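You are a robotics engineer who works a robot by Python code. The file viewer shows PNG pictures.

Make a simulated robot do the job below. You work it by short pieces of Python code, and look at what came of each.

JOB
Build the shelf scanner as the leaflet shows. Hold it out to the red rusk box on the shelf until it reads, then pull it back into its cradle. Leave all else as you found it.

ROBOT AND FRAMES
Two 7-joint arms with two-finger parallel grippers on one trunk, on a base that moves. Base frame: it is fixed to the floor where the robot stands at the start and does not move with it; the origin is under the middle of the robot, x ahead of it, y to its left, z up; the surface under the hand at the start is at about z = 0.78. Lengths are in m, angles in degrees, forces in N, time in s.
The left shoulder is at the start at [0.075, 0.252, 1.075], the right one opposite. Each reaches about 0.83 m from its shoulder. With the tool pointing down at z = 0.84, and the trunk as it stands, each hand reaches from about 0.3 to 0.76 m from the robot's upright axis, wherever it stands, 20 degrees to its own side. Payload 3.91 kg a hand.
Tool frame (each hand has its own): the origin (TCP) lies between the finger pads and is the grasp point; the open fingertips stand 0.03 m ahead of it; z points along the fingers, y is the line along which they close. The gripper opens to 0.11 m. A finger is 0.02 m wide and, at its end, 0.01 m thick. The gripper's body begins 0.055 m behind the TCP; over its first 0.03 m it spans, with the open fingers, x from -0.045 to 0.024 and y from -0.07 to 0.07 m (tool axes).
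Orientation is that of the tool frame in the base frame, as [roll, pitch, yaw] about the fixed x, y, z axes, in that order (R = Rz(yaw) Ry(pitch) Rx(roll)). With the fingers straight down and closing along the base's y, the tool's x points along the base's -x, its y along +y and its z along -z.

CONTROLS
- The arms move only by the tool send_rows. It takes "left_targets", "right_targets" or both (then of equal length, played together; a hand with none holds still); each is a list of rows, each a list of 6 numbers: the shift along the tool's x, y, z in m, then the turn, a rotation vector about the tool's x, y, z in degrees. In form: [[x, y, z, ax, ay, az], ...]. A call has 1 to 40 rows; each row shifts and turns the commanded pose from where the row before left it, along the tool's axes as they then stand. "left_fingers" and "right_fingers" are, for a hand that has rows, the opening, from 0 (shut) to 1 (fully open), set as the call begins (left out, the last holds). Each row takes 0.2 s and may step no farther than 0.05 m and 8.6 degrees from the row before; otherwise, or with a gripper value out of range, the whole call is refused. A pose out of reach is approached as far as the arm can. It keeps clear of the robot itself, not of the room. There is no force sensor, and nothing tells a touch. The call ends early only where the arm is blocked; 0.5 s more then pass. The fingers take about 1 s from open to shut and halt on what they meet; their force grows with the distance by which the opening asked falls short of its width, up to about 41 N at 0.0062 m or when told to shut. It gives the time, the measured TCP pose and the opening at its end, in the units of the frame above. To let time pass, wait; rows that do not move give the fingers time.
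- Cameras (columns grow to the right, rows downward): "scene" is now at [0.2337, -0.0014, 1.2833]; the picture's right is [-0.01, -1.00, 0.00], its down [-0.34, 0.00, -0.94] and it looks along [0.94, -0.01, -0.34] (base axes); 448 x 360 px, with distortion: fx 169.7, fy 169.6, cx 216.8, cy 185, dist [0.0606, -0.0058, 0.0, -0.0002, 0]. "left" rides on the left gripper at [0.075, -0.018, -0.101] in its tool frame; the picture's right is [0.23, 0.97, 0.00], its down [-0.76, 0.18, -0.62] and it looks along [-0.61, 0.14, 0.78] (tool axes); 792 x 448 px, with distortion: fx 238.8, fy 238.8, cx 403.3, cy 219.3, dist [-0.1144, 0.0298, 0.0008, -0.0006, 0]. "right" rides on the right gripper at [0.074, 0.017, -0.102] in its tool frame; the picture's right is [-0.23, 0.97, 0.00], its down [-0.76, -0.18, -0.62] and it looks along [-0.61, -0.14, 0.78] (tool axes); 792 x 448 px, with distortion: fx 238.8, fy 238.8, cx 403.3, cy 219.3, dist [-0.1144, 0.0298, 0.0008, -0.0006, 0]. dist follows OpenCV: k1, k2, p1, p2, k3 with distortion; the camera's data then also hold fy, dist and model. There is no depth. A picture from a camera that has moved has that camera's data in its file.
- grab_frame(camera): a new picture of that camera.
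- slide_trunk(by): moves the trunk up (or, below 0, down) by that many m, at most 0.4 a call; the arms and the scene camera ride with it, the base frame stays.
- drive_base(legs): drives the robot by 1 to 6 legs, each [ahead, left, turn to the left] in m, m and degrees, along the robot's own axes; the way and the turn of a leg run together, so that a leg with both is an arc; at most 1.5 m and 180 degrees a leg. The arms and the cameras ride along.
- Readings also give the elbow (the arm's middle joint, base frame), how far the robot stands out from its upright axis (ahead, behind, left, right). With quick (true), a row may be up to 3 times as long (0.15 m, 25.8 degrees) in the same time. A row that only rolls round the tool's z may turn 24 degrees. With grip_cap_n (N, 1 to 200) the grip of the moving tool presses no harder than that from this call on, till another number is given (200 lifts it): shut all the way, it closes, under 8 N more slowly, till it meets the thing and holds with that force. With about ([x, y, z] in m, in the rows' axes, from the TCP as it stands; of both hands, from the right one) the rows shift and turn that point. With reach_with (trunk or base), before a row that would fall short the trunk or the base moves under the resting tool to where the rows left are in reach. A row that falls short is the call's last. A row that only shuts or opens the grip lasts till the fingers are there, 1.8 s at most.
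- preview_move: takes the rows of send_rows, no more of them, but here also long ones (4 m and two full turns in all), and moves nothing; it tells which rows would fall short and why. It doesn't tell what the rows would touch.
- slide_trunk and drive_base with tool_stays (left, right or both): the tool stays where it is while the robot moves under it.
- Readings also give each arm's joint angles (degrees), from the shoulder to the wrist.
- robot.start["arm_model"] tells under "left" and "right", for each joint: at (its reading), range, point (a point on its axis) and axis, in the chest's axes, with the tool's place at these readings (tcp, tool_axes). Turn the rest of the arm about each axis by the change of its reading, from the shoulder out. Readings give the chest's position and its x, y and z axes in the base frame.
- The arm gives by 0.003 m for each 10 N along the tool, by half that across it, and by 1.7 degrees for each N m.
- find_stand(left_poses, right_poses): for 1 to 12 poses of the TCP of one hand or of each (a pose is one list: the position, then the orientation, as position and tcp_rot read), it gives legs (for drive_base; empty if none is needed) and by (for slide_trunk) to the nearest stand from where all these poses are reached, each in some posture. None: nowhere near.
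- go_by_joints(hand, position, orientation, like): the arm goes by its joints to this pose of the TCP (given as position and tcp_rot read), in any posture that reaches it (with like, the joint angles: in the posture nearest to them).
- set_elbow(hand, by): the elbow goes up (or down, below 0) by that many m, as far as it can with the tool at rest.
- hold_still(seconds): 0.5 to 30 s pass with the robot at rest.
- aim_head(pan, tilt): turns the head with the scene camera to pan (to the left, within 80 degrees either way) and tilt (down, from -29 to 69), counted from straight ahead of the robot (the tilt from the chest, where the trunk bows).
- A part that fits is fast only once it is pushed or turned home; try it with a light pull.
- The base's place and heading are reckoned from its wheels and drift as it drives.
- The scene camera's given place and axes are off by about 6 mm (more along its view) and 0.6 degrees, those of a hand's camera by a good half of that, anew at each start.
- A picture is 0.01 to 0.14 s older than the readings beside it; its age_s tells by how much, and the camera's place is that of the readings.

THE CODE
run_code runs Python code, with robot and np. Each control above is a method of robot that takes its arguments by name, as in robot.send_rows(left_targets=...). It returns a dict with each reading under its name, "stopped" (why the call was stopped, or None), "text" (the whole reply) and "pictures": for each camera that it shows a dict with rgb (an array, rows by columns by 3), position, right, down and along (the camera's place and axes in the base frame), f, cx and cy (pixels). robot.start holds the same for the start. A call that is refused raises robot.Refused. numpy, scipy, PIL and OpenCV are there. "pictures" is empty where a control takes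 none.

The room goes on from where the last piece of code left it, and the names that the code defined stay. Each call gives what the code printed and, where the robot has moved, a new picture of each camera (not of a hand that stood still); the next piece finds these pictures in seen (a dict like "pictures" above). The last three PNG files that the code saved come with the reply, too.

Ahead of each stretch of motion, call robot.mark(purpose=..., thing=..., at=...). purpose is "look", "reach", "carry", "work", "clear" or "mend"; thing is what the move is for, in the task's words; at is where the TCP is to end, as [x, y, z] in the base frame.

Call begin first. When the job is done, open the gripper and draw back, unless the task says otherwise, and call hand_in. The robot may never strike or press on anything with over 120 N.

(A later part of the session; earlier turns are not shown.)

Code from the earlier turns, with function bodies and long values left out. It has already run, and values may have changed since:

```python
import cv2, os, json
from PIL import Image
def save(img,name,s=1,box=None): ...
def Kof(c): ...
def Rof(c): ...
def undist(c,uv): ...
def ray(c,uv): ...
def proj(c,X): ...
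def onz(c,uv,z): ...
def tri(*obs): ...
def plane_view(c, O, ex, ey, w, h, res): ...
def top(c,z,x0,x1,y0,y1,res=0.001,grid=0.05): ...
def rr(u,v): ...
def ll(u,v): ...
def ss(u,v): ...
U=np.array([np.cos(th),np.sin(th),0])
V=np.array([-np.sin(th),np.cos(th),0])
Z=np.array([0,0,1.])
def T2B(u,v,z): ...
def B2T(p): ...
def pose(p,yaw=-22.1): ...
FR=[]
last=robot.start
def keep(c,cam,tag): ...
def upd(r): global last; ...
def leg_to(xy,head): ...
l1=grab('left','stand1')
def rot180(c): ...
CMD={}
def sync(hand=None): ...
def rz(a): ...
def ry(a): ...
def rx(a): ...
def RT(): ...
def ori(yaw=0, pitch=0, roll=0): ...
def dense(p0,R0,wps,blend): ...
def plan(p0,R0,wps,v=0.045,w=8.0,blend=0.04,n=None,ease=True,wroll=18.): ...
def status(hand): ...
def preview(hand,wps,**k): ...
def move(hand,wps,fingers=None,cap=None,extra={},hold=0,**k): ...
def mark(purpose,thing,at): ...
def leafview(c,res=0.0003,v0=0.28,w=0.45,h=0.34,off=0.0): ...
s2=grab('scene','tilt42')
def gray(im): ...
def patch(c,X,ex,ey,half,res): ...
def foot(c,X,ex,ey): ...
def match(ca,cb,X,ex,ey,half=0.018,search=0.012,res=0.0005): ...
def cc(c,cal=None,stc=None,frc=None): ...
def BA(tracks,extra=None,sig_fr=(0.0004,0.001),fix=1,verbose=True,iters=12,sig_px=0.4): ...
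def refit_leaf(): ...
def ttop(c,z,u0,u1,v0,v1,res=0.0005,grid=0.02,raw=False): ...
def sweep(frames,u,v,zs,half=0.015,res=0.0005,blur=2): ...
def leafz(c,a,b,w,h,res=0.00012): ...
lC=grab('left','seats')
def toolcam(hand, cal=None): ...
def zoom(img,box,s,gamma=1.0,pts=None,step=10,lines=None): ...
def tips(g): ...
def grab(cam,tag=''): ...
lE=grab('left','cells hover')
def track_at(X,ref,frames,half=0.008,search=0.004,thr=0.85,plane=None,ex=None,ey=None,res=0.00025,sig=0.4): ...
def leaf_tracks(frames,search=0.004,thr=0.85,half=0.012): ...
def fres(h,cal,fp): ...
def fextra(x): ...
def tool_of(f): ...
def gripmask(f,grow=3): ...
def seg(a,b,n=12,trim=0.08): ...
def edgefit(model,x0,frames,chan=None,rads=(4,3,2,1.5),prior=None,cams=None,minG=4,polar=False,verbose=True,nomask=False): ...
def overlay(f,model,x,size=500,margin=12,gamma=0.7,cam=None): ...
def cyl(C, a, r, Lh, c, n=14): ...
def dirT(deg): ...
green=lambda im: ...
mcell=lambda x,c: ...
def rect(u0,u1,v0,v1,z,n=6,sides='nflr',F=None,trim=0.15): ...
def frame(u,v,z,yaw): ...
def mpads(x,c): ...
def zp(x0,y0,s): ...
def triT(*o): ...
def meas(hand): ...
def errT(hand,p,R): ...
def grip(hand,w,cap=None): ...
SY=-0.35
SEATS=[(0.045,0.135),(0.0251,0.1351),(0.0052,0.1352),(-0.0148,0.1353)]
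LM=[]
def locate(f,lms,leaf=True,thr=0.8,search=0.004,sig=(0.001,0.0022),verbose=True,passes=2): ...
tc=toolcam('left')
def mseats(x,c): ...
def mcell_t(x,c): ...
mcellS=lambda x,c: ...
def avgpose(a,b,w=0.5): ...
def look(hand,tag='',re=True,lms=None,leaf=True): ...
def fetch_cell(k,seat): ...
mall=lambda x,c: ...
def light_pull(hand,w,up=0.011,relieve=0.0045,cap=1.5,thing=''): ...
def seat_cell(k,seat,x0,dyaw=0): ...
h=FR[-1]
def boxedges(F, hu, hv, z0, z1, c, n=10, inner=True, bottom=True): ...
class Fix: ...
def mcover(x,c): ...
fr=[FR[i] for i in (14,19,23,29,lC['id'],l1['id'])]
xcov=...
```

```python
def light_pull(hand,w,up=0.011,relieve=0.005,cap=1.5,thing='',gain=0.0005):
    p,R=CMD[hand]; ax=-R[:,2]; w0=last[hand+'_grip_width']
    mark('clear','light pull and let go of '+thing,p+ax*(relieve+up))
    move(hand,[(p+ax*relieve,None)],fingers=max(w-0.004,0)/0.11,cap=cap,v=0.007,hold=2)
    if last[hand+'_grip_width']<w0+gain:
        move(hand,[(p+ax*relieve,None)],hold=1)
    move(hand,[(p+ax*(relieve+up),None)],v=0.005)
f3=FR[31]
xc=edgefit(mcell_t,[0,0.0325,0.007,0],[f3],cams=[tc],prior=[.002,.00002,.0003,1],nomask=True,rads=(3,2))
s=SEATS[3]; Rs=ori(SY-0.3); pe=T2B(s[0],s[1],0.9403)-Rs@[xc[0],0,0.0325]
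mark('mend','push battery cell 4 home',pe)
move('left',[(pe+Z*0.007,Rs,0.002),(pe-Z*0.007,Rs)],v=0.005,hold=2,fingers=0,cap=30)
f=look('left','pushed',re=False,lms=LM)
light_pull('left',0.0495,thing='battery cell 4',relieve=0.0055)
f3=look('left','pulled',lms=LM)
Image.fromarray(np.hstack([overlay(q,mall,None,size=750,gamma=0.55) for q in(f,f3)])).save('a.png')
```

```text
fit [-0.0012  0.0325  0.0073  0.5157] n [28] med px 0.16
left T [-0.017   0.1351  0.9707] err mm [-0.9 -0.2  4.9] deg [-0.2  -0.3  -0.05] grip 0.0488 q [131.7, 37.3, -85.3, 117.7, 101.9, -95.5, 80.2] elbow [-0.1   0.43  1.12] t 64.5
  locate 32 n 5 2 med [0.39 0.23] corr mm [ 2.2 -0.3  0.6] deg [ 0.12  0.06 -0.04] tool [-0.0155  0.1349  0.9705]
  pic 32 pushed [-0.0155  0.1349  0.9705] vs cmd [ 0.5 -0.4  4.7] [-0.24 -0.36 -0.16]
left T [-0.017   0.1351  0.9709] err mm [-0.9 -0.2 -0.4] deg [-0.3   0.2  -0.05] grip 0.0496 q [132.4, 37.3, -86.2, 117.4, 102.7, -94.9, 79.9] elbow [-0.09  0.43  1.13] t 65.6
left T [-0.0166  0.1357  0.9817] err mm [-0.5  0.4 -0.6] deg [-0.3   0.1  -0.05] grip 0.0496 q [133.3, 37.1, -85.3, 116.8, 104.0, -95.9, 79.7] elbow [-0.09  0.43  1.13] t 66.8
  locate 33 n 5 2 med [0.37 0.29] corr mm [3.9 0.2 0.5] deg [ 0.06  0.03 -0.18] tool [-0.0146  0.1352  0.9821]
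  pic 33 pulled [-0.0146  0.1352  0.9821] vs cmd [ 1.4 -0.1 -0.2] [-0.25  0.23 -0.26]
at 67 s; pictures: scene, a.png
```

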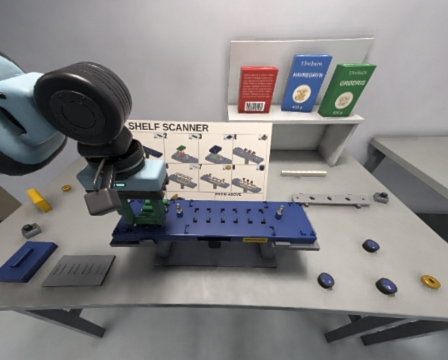

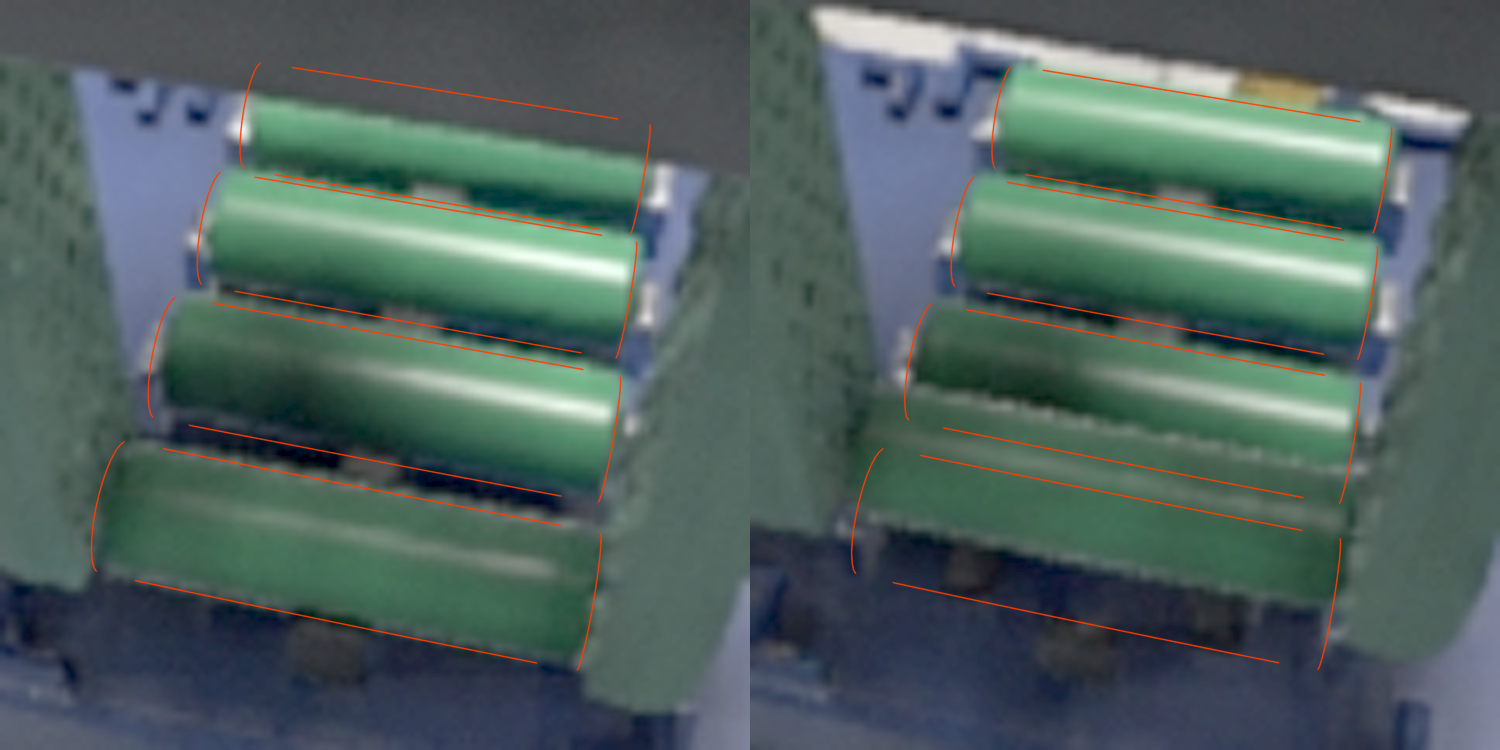

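```python
ims=[]
for f in (FR[12],FR[18],FR[24],lE):
    ims.append(ttop(f,0.799,-0.085,-0.005,0.265,0.395,res=0.00018,grid=0))
ims=[(255*(i/255.)**0.7).astype(np.uint8) for i in ims]
Image.fromarray(np.vstack([np.hstack(ims[:2]),np.hstack(ims[2:])])).save('a.png')
ims=[ttop(f,0.799,-0.085,-0.005,0.265,0.395,res=0.00018,grid=0) for f in (FR[28],FR[14],FR[19],FR[25])]
ims=[(255*(i/255.)**0.7).astype(np.uint8) for i in ims]
Image.fromarray(np.vstack([np.hstack(ims[:2]),np.hstack(ims[2:])])).save('b.png')
```

```text
at 67 s; pictures: a.png, b.png
```

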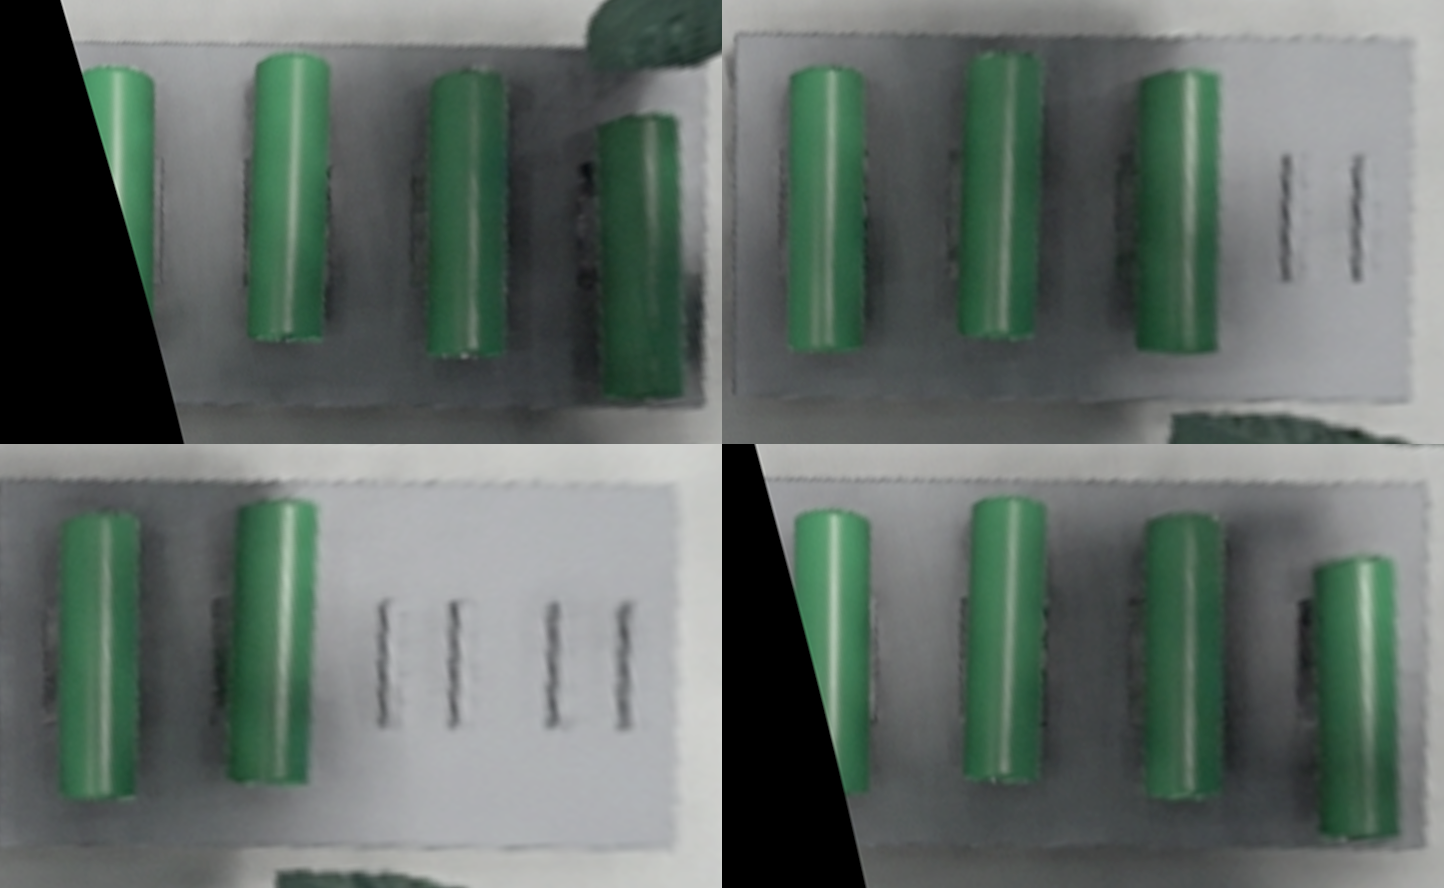

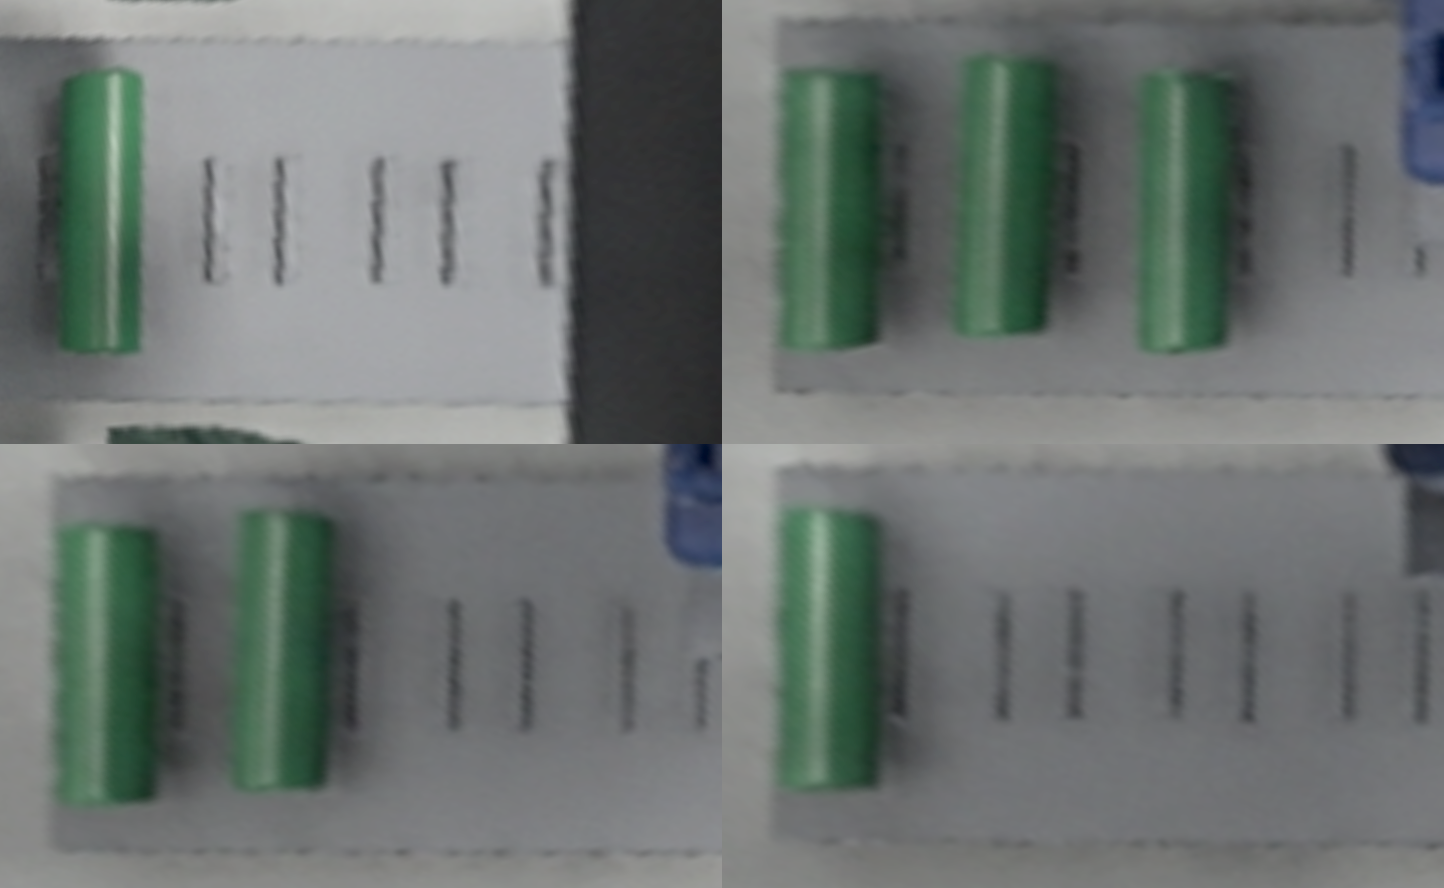

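```python
s=SEATS[3]; Rs=ori(SY)
mark('mend','seat battery cell 4 and grip it higher',T2B(s[0],s[1],0.974))
move('left',[(T2B(s[0],s[1],0.9712),Rs)],v=0.006)
move('left',[(T2B(s[0],s[1],0.9712),Rs)],fingers=0.057/0.11,cap=30)
move('left',[(T2B(s[0],s[1],0.9745),Rs)])
f=look('left','cell 4 loose',lms=LM)
fits=[edgefit(lambda x,c:mcellS(x,c)[:2],[*SEATS[i],0.9403,SY,0.007,0.02],[f],prior=[.002,.00001,.00001,3,.0003,.00001],chan=green,rads=(2.5,2,1.5)) for i in (1,2,3)]
Image.fromarray(overlay(f,mall,None,size=900,gamma=0.55)).save('a.png')
```

```text
left T [-0.0175  0.1362  0.9721] err mm [-2.7  0.9  0.9] deg [-0.3  -0.4   0.15] grip 0.0496 q [132.3, 37.3, -86.0, 117.8, 102.3, -95.0, 80.6] elbow [-0.09  0.43  1.13] t 67.5
left T [-0.0175  0.1362  0.9723] err mm [-2.7  0.9  1.1] deg [-0.   -0.4   0.15] grip 0.0567 q [132.4, 37.2, -86.0, 117.7, 102.2, -95.2, 80.7] elbow [-0.1   0.43  1.13] t 68.1
left T [-0.0182  0.1353  0.9742] err mm [-3.4 -0.  -0.3] deg [-0.   -0.4   0.15] grip 0.0567 q [132.6, 37.2, -85.7, 117.7, 102.6, -95.5, 80.8] elbow [-0.1   0.43  1.13] t 68.8
  locate 34 n 5 3 med [0.42 0.25] corr mm [ 3.3 -0.7  0.5] deg [ 0.07  0.06 -0.06] tool [-0.0157  0.1354  0.9747]
  pic 34 cell 4 loose [-0.0157  0.1354  0.9747] vs cmd [-0.9  0.1  0.2] [ 0.12 -0.3  -0.07]
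fit [0.0246 0.1351 0.9403 0.0048 0.008  0.02  ] n [28] med px 0.1
fit [0.0066 0.1352 0.9403 1.1907 0.0065 0.02  ] n [25] med px 0.23
fit [-0.0144  0.1353  0.9403 -0.4298  0.0068  0.02  ] n [28] med px 0.12
at 69 s; pictures: scene, left, a.png
```

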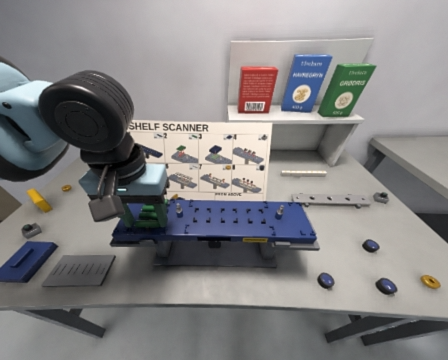

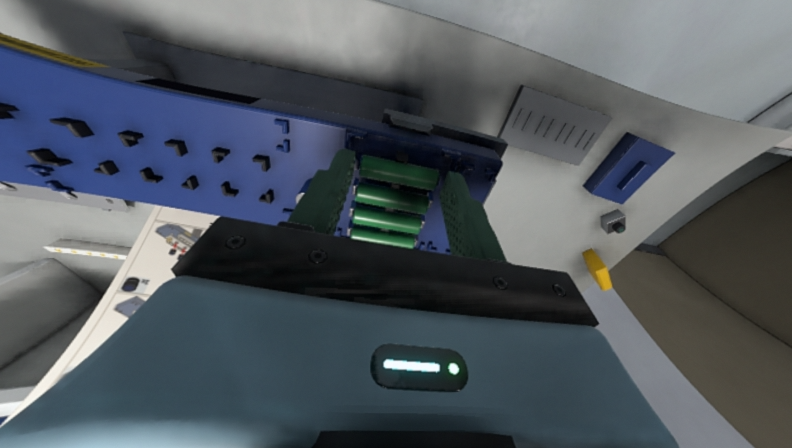

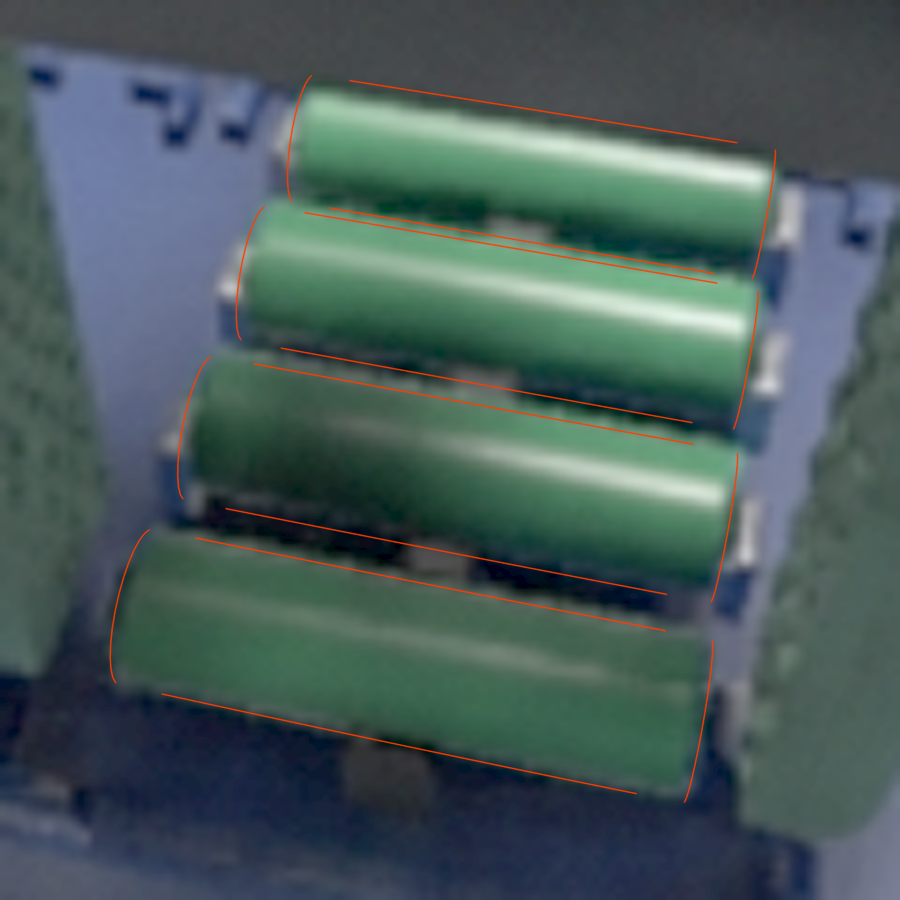

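```python
ims=[]
for i in (21,23,25,27,29,30,32,34):
    im=ttop(FR[i],0.9403,-0.03,0.06,0.1,0.17,res=0.0002,grid=0); im=(255*(im/255.)**0.6).astype(np.uint8).copy()
    for u,v in SEATS:
        r_=int((0.06-u)/0.0002); cv2.line(im,(0,r_),(40,r_),(255,0,0),1); cv2.line(im,(310,r_),(350,r_),(255,0,0),1)
    cv2.putText(im,str(i),(5,15),0,0.5,(255,255,0),1); ims.append(im)
Image.fromarray(np.vstack([np.hstack(ims[:4]),np.hstack(ims[4:])])).save('a.png')
```

```text
at 69 s; pictures: a.png
```

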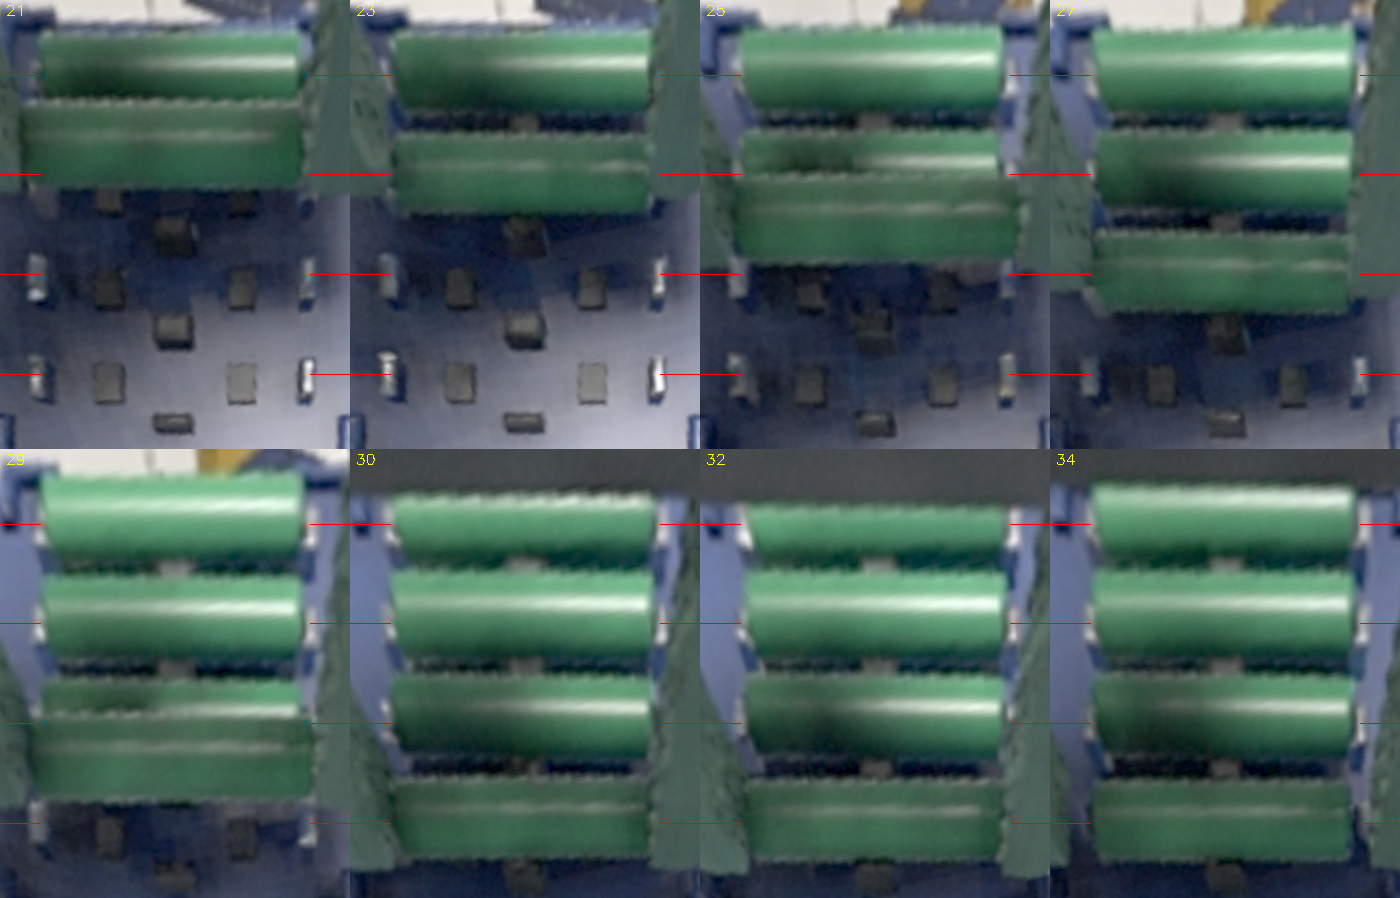

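```python
p0=T2B(-0.0146,0.1353,0.9745)
move('left',[(p0,Rs)],fingers=0,cap=35,hold=3)
print(last['left_grip_width'])
move('left',[(p0-Z*0.008,Rs)],v=0.004,hold=3)
f=look('left','pushed',re=False,lms=LM)
d=(B2T(meas('left')[0])-B2T(CMD['left'][0]))[2]; print('deflection',d)
mark('clear','light pull and let go of battery cell 4',p0+Z*0.01)
move('left',[(CMD['left'][0]+Z*(d-0.001),None)],v=0.007)
move('left',[(CMD['left'][0],None)],fingers=0.046/0.11,cap=1.2,hold=2)
move('left',[(CMD['left'][0]+Z*0.011,None)],v=0.004)
f3=look('left','pulled',lms=LM)
Image.fromarray(np.hstack([overlay(q,mall,None,size=750,gamma=0.55) for q in(f,f3)])).save('a.png')
```

```text
left T [-0.016   0.1362  0.9747] err mm [-1.4  0.9  0.2] deg [0.   0.4  0.05] grip 0.0486 q [132.5, 36.9, -85.7, 117.0, 103.0, -95.7, 80.4] elbow [-0.09  0.43  1.13] t 69.7
0.0486
left T [-0.0172  0.1347  0.9736] err mm [-2.6 -0.6  7.1] deg [-0.   -0.1   0.25] grip 0.0486 q [132.3, 37.1, -85.7, 117.3, 102.6, -95.5, 80.5] elbow [-0.1   0.43  1.13] t 70.8
  locate 35 n 5 3 med [0.38 0.26] corr mm [ 3.3 -1.4  0.3] deg [ 0.09  0.07 -0.11] tool [-0.0147  0.1352  0.9737]
  pic 35 pushed [-0.0147  0.1352  0.9737] vs cmd [-0.1 -0.1  7.2] [-0.   -0.05 -0.07]
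deflection 0.007099999999999995
left T [-0.0171  0.1347  0.9736] err mm [-2.5 -0.6  1. ] deg [0.1  0.2  0.05] grip 0.0486 q [132.3, 37.1, -85.6, 117.2, 102.7, -95.6, 80.5] elbow [-0.1   0.43  1.13] t 71.3
left T [-0.0172  0.1347  0.9736] err mm [-2.6 -0.6  1. ] deg [0.1  0.1  0.05] grip 0.0498 q [132.3, 37.1, -85.6, 117.3, 102.6, -95.6, 80.5] elbow [-0.1   0.43  1.13] t 72.1
left T [-0.018   0.135   0.9842] err mm [-3.4 -0.3  0.6] deg [0.   0.1  0.05] grip 0.0457 q [133.1, 36.9, -84.8, 116.8, 103.7, -96.4, 80.3] elbow [-0.09  0.43  1.13] t 73.5
  locate 36 n 5 3 med [0.31 0.27] corr mm [ 4.1 -0.2  1.1] deg [ 0.03  0.03 -0.13] tool [-0.0145  0.135   0.9833]
  pic 36 pulled [-0.0145  0.135   0.9833] vs cmd [ 0.1 -0.3 -0.3] [-0.06  0.02 -0.1 ]
at 74 s; pictures: scene, left, a.png
```

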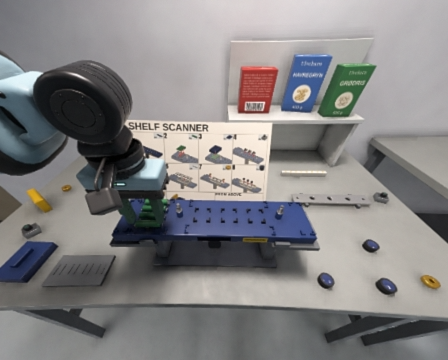

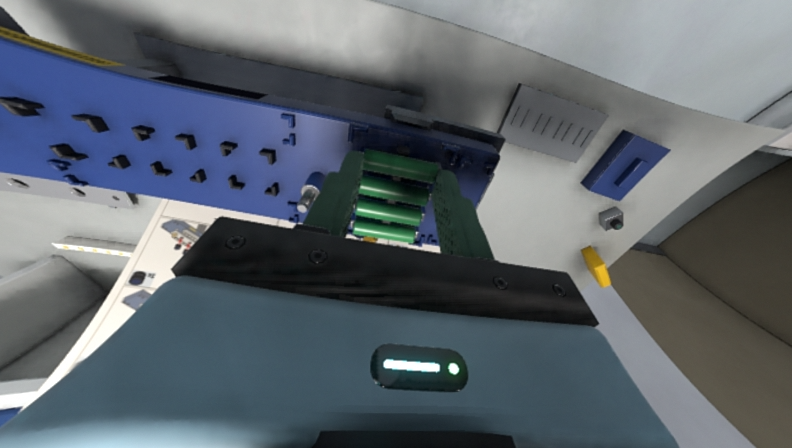

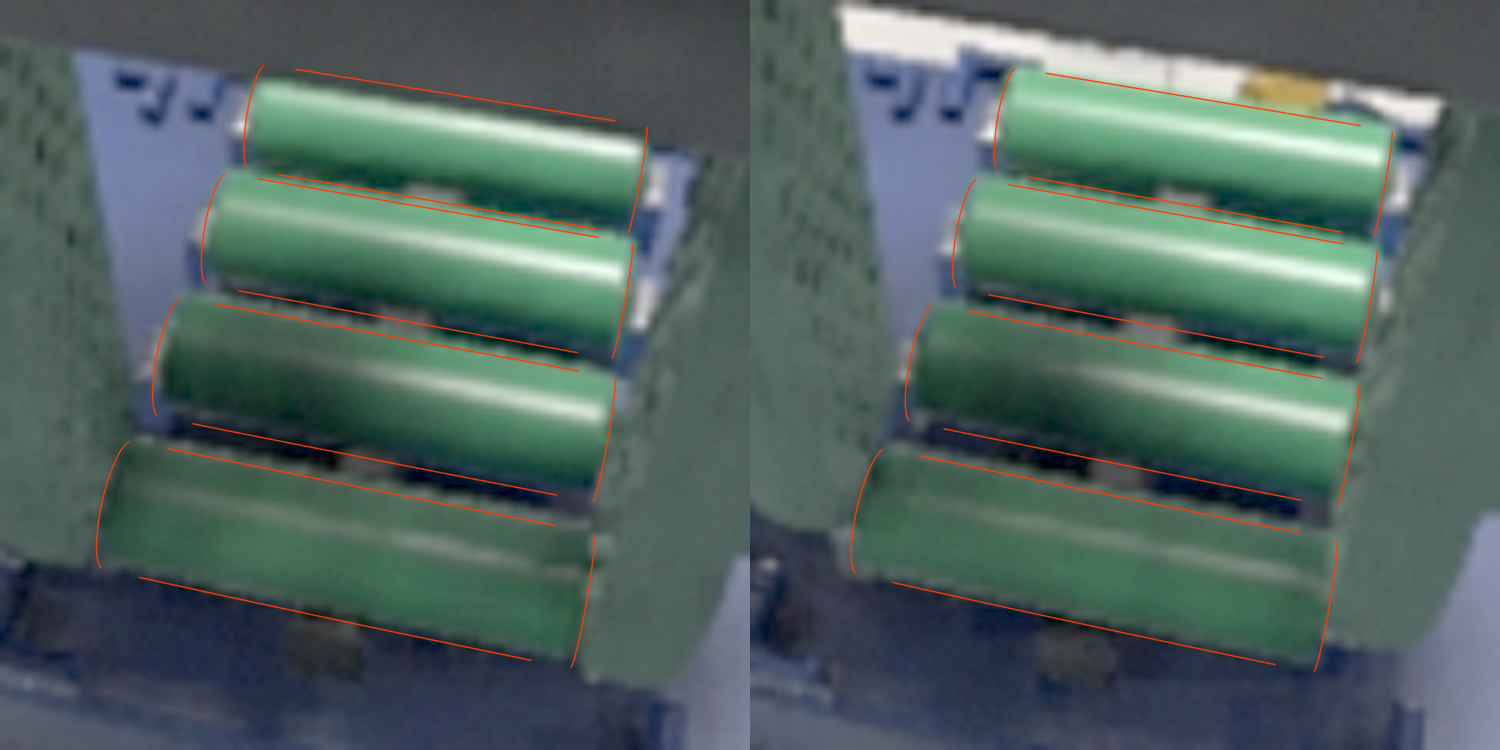

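```python
s3=grab('scene','after cells'); locate(s3,[],leaf=True,sig=(0.003,0.004))
for u,v in [(0.014,-0.035),(0.014,-0.095),(-0.022,-0.19),(-0.03,-0.085)]:
    X=T2B(u,v,0.933); uv,sc=match(cc(s2),cc(s3),X,-V,-U,half=0.02,search=0.006); print(np.round((B2T(onz(cc(s3),uv,0.933))-B2T(X))*1e3,1),round(sc,2))
def boxvis(F,hu,hv,c):
    O=F(0,0,0); a=F(1,0,0)-O; b=F(0,1,0)-O; d=c['position']-O; d=np.array([d@a,d@b])
    return {'n':d[0]<-hu,'f':d[0]>hu,'r':d[1]<-hv,'l':d[1]>hv}
def boxedges(F,hu,hv,z0,z1,vis,n=10,inner=True,bottom=True):
    o=[]
    for s in 'nflr':
        if not vis[s] or inner: o+=rect(-hu,hu,-hv,hv,z1,n,s,F,0.1)
        if vis[s] and bottom: o+=rect(-hu,hu,-hv,hv,z0,n,s,F,0.1)
    for s,t,x,y in(('n','l',-hu,hv),('n','r',-hu,-hv),('f','l',hu,hv),('f','r',hu,-hv)):
        if vis[s]!=vis[t]: o.append(seg(F(x,y,z0),F(x,y,z1),max(3,n//2),0.2))
    return o
def mkbox(x0,**k):
    def m(x,c): return boxedges(frame(*x[:4]),x[4],x[5],0,x[6],boxvis(frame(*x0[:4]),x0[4],x0[5],c),**k)
    return m
x0=[-0.022,0.462,0.783,-1.5,0.045,0.035,0.022]; mcover=mkbox(x0)
fr=[FR[i] for i in (14,19,23,29,lC['id'],l1['id'])]
xcov=edgefit(mcover,x0,fr,prior=[.005,.005,.004,3,.004,.004,.004],rads=(5,4,3,2,1.5))
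Image.fromarray(np.vstack([np.hstack([overlay(f,mcover,xcov,size=480,gamma=0.6) for f in fr[i:i+3]]) for i in(0,3)])).save('b.png')
```

```text
locate 37 n 0 81 med [0.   0.12] corr mm [-0.1 -0.3  0.2] deg [-0.   -0.    0.01] tool 
[-1.1  1.3  0. ] 0.98
[-0.8  1.3  0. ] 0.99
[-0.4  1.   0. ] 0.99
[-0.9  0.9  0. ] 0.99
fit [-0.0205  0.468   0.7798 -3.4834  0.0449  0.0338  0.0221] n [60, 40, 60, 70, 42, 69] med px 0.24
at 74 s; pictures: b.png
```

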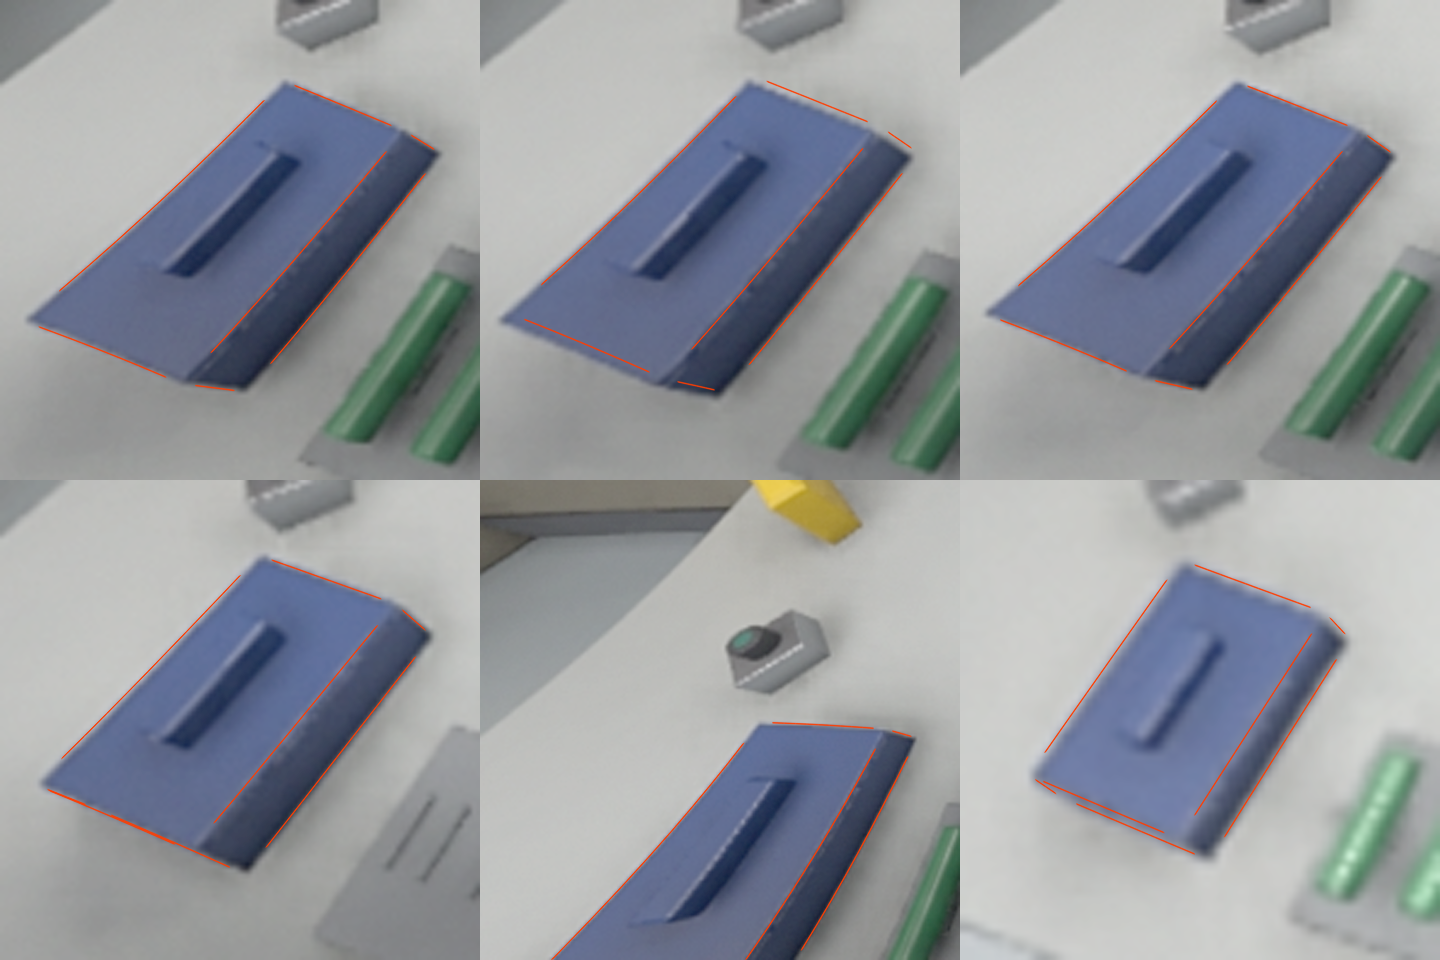

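```python
CMD['left']=avgpose(meas('left'),CMD['left'],0.3)
p0=B2T(CMD['left'][0]); Rg=ori(-3.5); ph=T2B(-0.0205,0.468,0.86)
wps=[(T2B(p0[0],p0[1]+0.01,1.008),ori(SY),0.012),(T2B(-0.02,0.36,0.99),Rg,0.06),(T2B(-0.0205,0.468,0.905),Rg,0.03),(ph,Rg)]
preview('left',wps)
mark('reach','battery cover',T2B(-0.0205,0.468,0.833))
move('left',wps,fingers=0.034/0.11,cap=35)
f=look('left','cover hover')
save(rot180(f),'a.png',4,(200,220,580,448))
```

```text
11 rows: every row is in reach
left T [-0.0233  0.4672  0.8577] err mm [-2.8 -0.8 -2.3] deg [0.11 0.19 0.6 ] grip 0.0335 q [115.0, 83.8, -87.6, 111.4, 88.0, -86.7, 24.1] elbow [-0.31  0.58  1.07] t 76.1
  pic 38 cover hover [-0.0235  0.4679  0.8576] vs cmd [-3.  -0.1 -2.4] [0.   0.14 0.45]
at 76 s; pictures: scene, left, a.png
```

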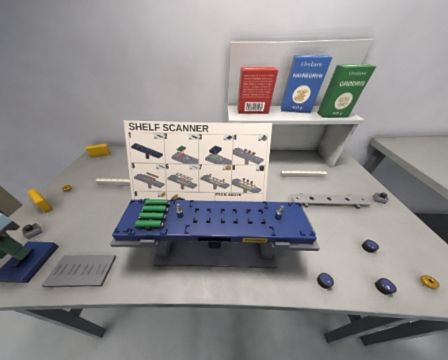

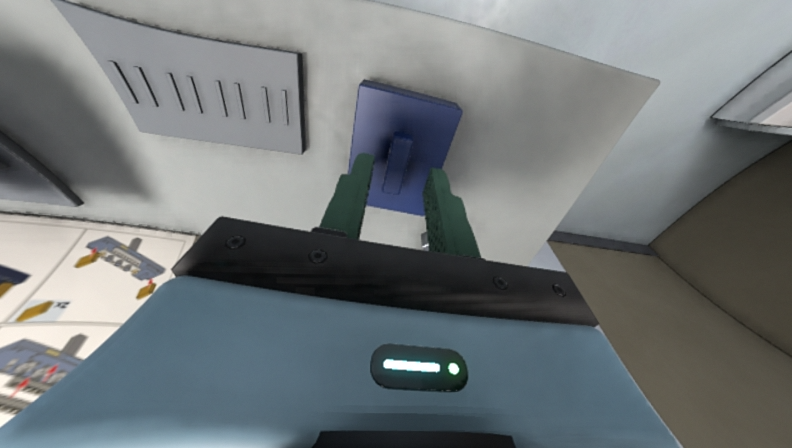

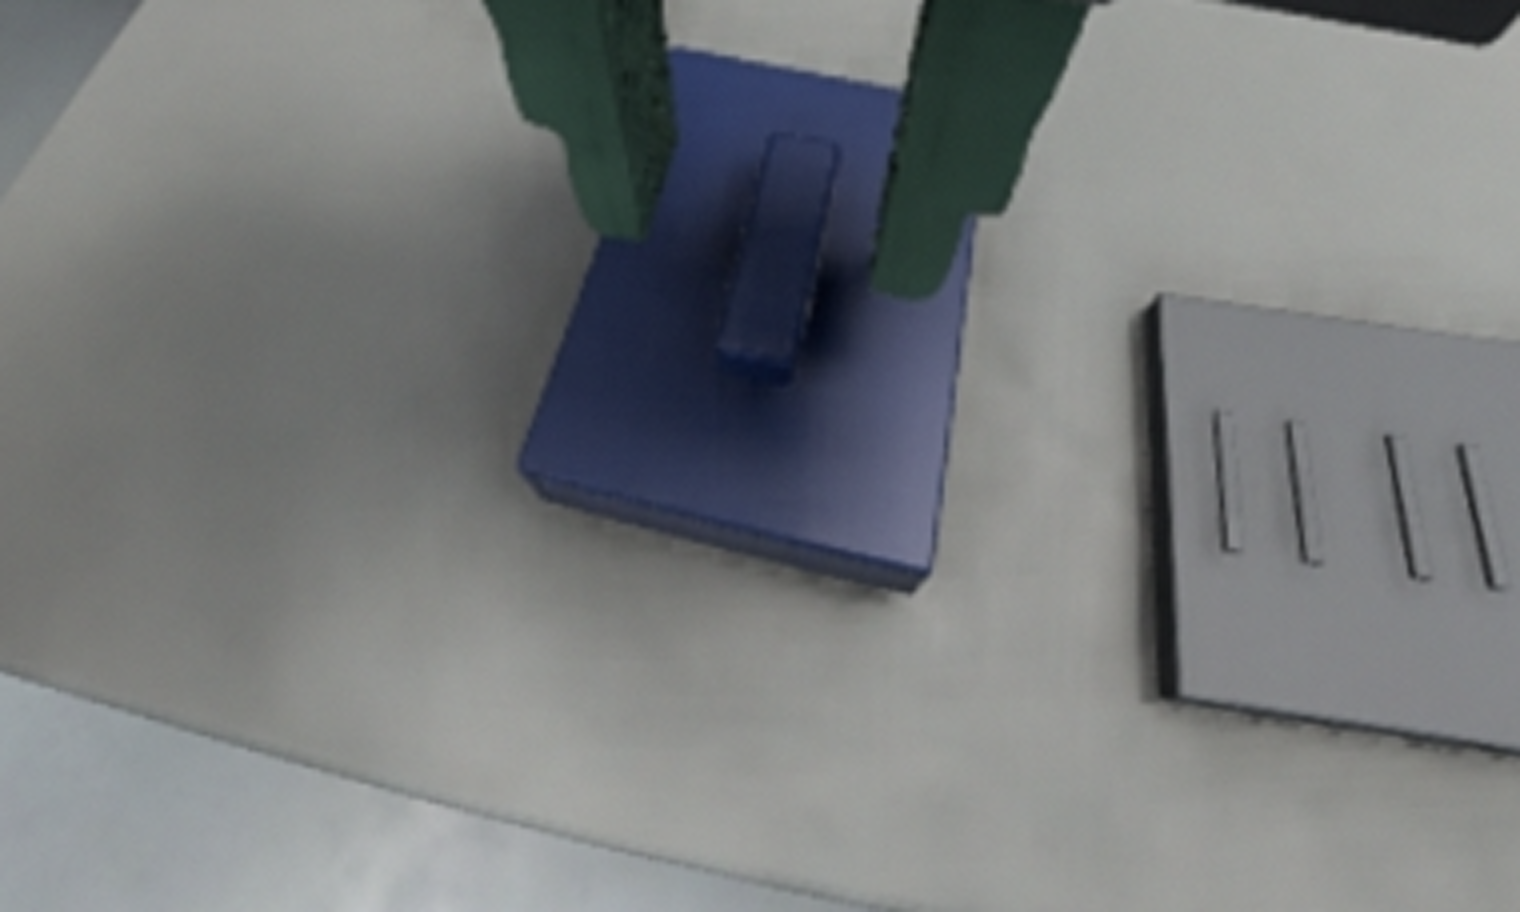

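```python
fcov=f
def mkcov(x0):
    mb=mkbox(x0[:7])
    def m(x,c):
        F=frame(*x[:4]); return mb(x[:7],c)+boxedges(F,x[7],x[8],x[6],x[6]+x[9],boxvis(frame(*x0[:4]),x0[7],x0[8],c),n=6)
    return m
x0=[-0.0205,0.468,0.78,-3.5,0.045,0.034,0.022,0.022,0.006,0.01]; mc=mkcov(x0)
xcov=edgefit(mc,x0,[fcov,lC,FR[14],FR[23]],prior=[.005,.005,.001,3,.004,.004,.004,.003,.002,.003],rads=(4,3,2,1.5))
xcov1=edgefit(mc,xcov,[fcov],prior=[.003,.003,.0001,2,.002,.002,.0001,.002,.001,.0001],rads=(3,2,1.5))
Image.fromarray(np.hstack([overlay(q,mc,xx,size=700,gamma=0.6) for q,xx in ((fcov,xcov1),(FR[14],xcov))])).save('a.png')
im=np.hstack([ttop(FR[i],0.9345,-0.04,0.07,0.09,0.21,res=0.00016,grid=0.01) for i in (lC['id'],14)]); Image.fromarray((255*(im/255.)**0.6).astype(np.uint8)).save('b.png')
```

```text
fit [-0.0207  0.4663  0.7815 -3.1928  0.0447  0.0337  0.022   0.0208  0.0053  0.0107] n [73, 72, 89, 89] med px 0.23
fit [-0.0213  0.4662  0.7815 -3.0703  0.0443  0.0337  0.0221  0.0216  0.0057  0.0107] n [83] med px 0.26
at 76 s; pictures: a.png, b.png
```

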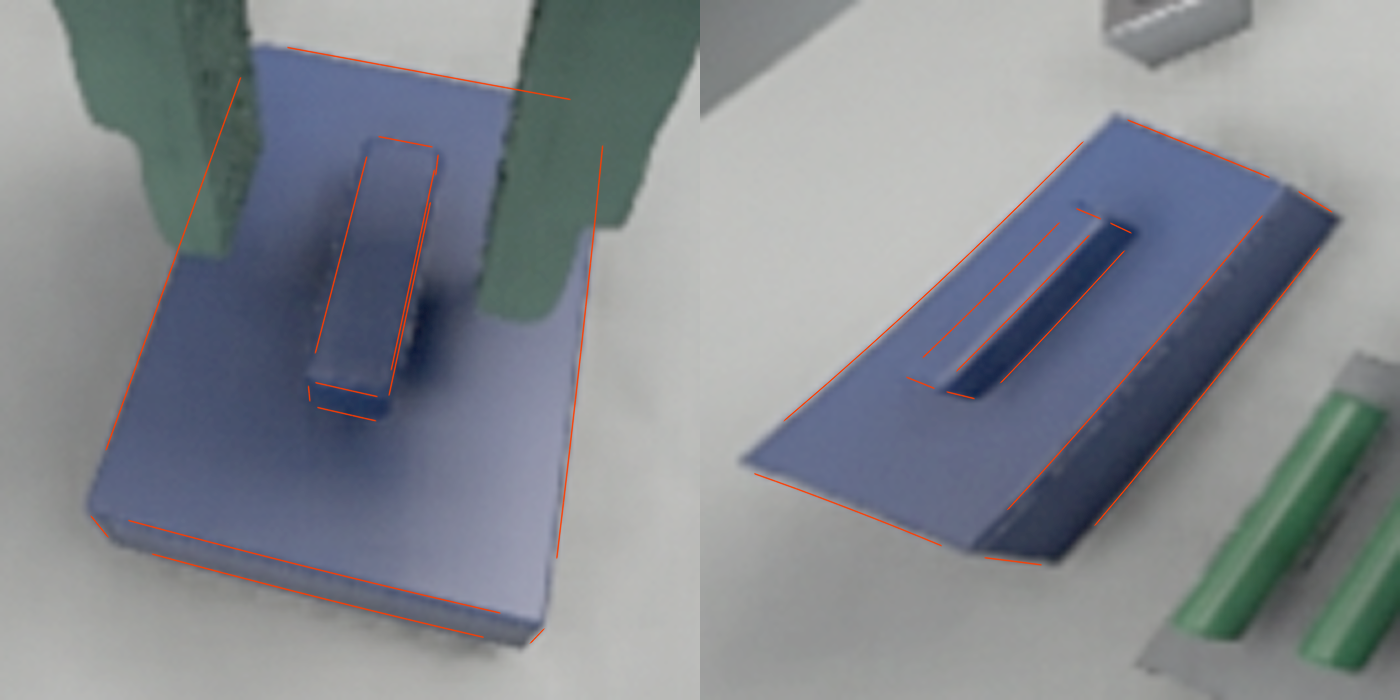

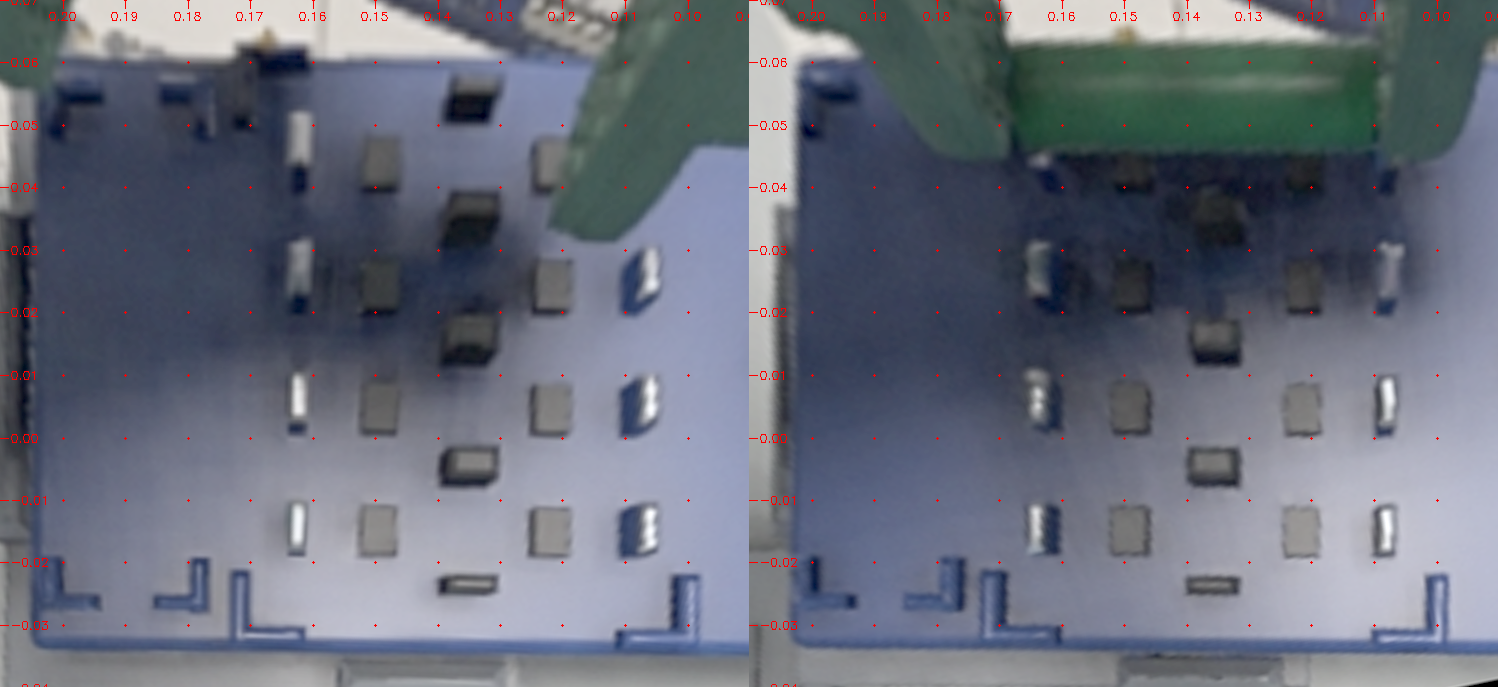

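```python
pg=T2B(xcov1[0],xcov1[1],0.834); Rg=ori(xcov1[3])
move('left',[(pg,Rg)],v=0.02)
grip('left',0,cap=35)
fg=look('left','cover gripped',re=False)
assert 0.008<last['left_grip_width']<0.014
mark('carry','battery cover',T2B(0.015,0.1355,0.983))
ph=T2B(0.017,0.1355,1.005)
move('left',[(pg+Z*0.04,None,0.02),(T2B(-0.015,0.37,1.015),ori(-2),0.06),(T2B(0.015,0.16,1.025),ori(SY),0.025),(ph,ori(SY))])
h=look('left','cover over seat',lms=LM,leaf=False)
save(rot180(h),'a.png',4,(200,220,580,448))
```

```text
left T [-0.0202  0.4654  0.8354] err mm [ 1.2 -0.8  1.4] deg [0.11 0.09 0.17] grip 0.0335 q [114.7, 82.8, -92.0, 110.4, 86.3, -82.4, 24.5] elbow [-0.3   0.58  1.07] t 76.9
left T [-0.0198  0.4656  0.8352] err mm [ 1.5 -0.5  1.2] deg [-0.09  0.11 -0.23] grip 0.0128 q [114.6, 82.8, -91.9, 110.3, 86.3, -82.4, 24.1] elbow [-0.3   0.58  1.07] t 77.8
  pic 39 cover gripped [-0.0197  0.4662  0.8345] vs cmd [1.7 0.1 0.5] [-0.09  0.1  -0.21]
left T [0.0182 0.1365 1.0054] err mm [1.2 1.  0.4] deg [ 0.1  -0.   -0.25] grip 0.0127 q [134.6, 34.8, -84.2, 108.2, 104.4, -99.1, 74.0] elbow [-0.09  0.42  1.14] t 80.6
  locate 40 n 7 0 med [0.22 0.  ] corr mm [ 1.6  0.2 -0.1] deg [-0.   -0.05 -0.06] tool [0.019  0.1377 1.0055]
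  pic 40 cover over seat [0.019  0.1377 1.0055] vs cmd [2.  2.2 0.5] [ 0.06 -0.08 -0.4 ]
at 81 s; pictures: scene, left, a.png
```

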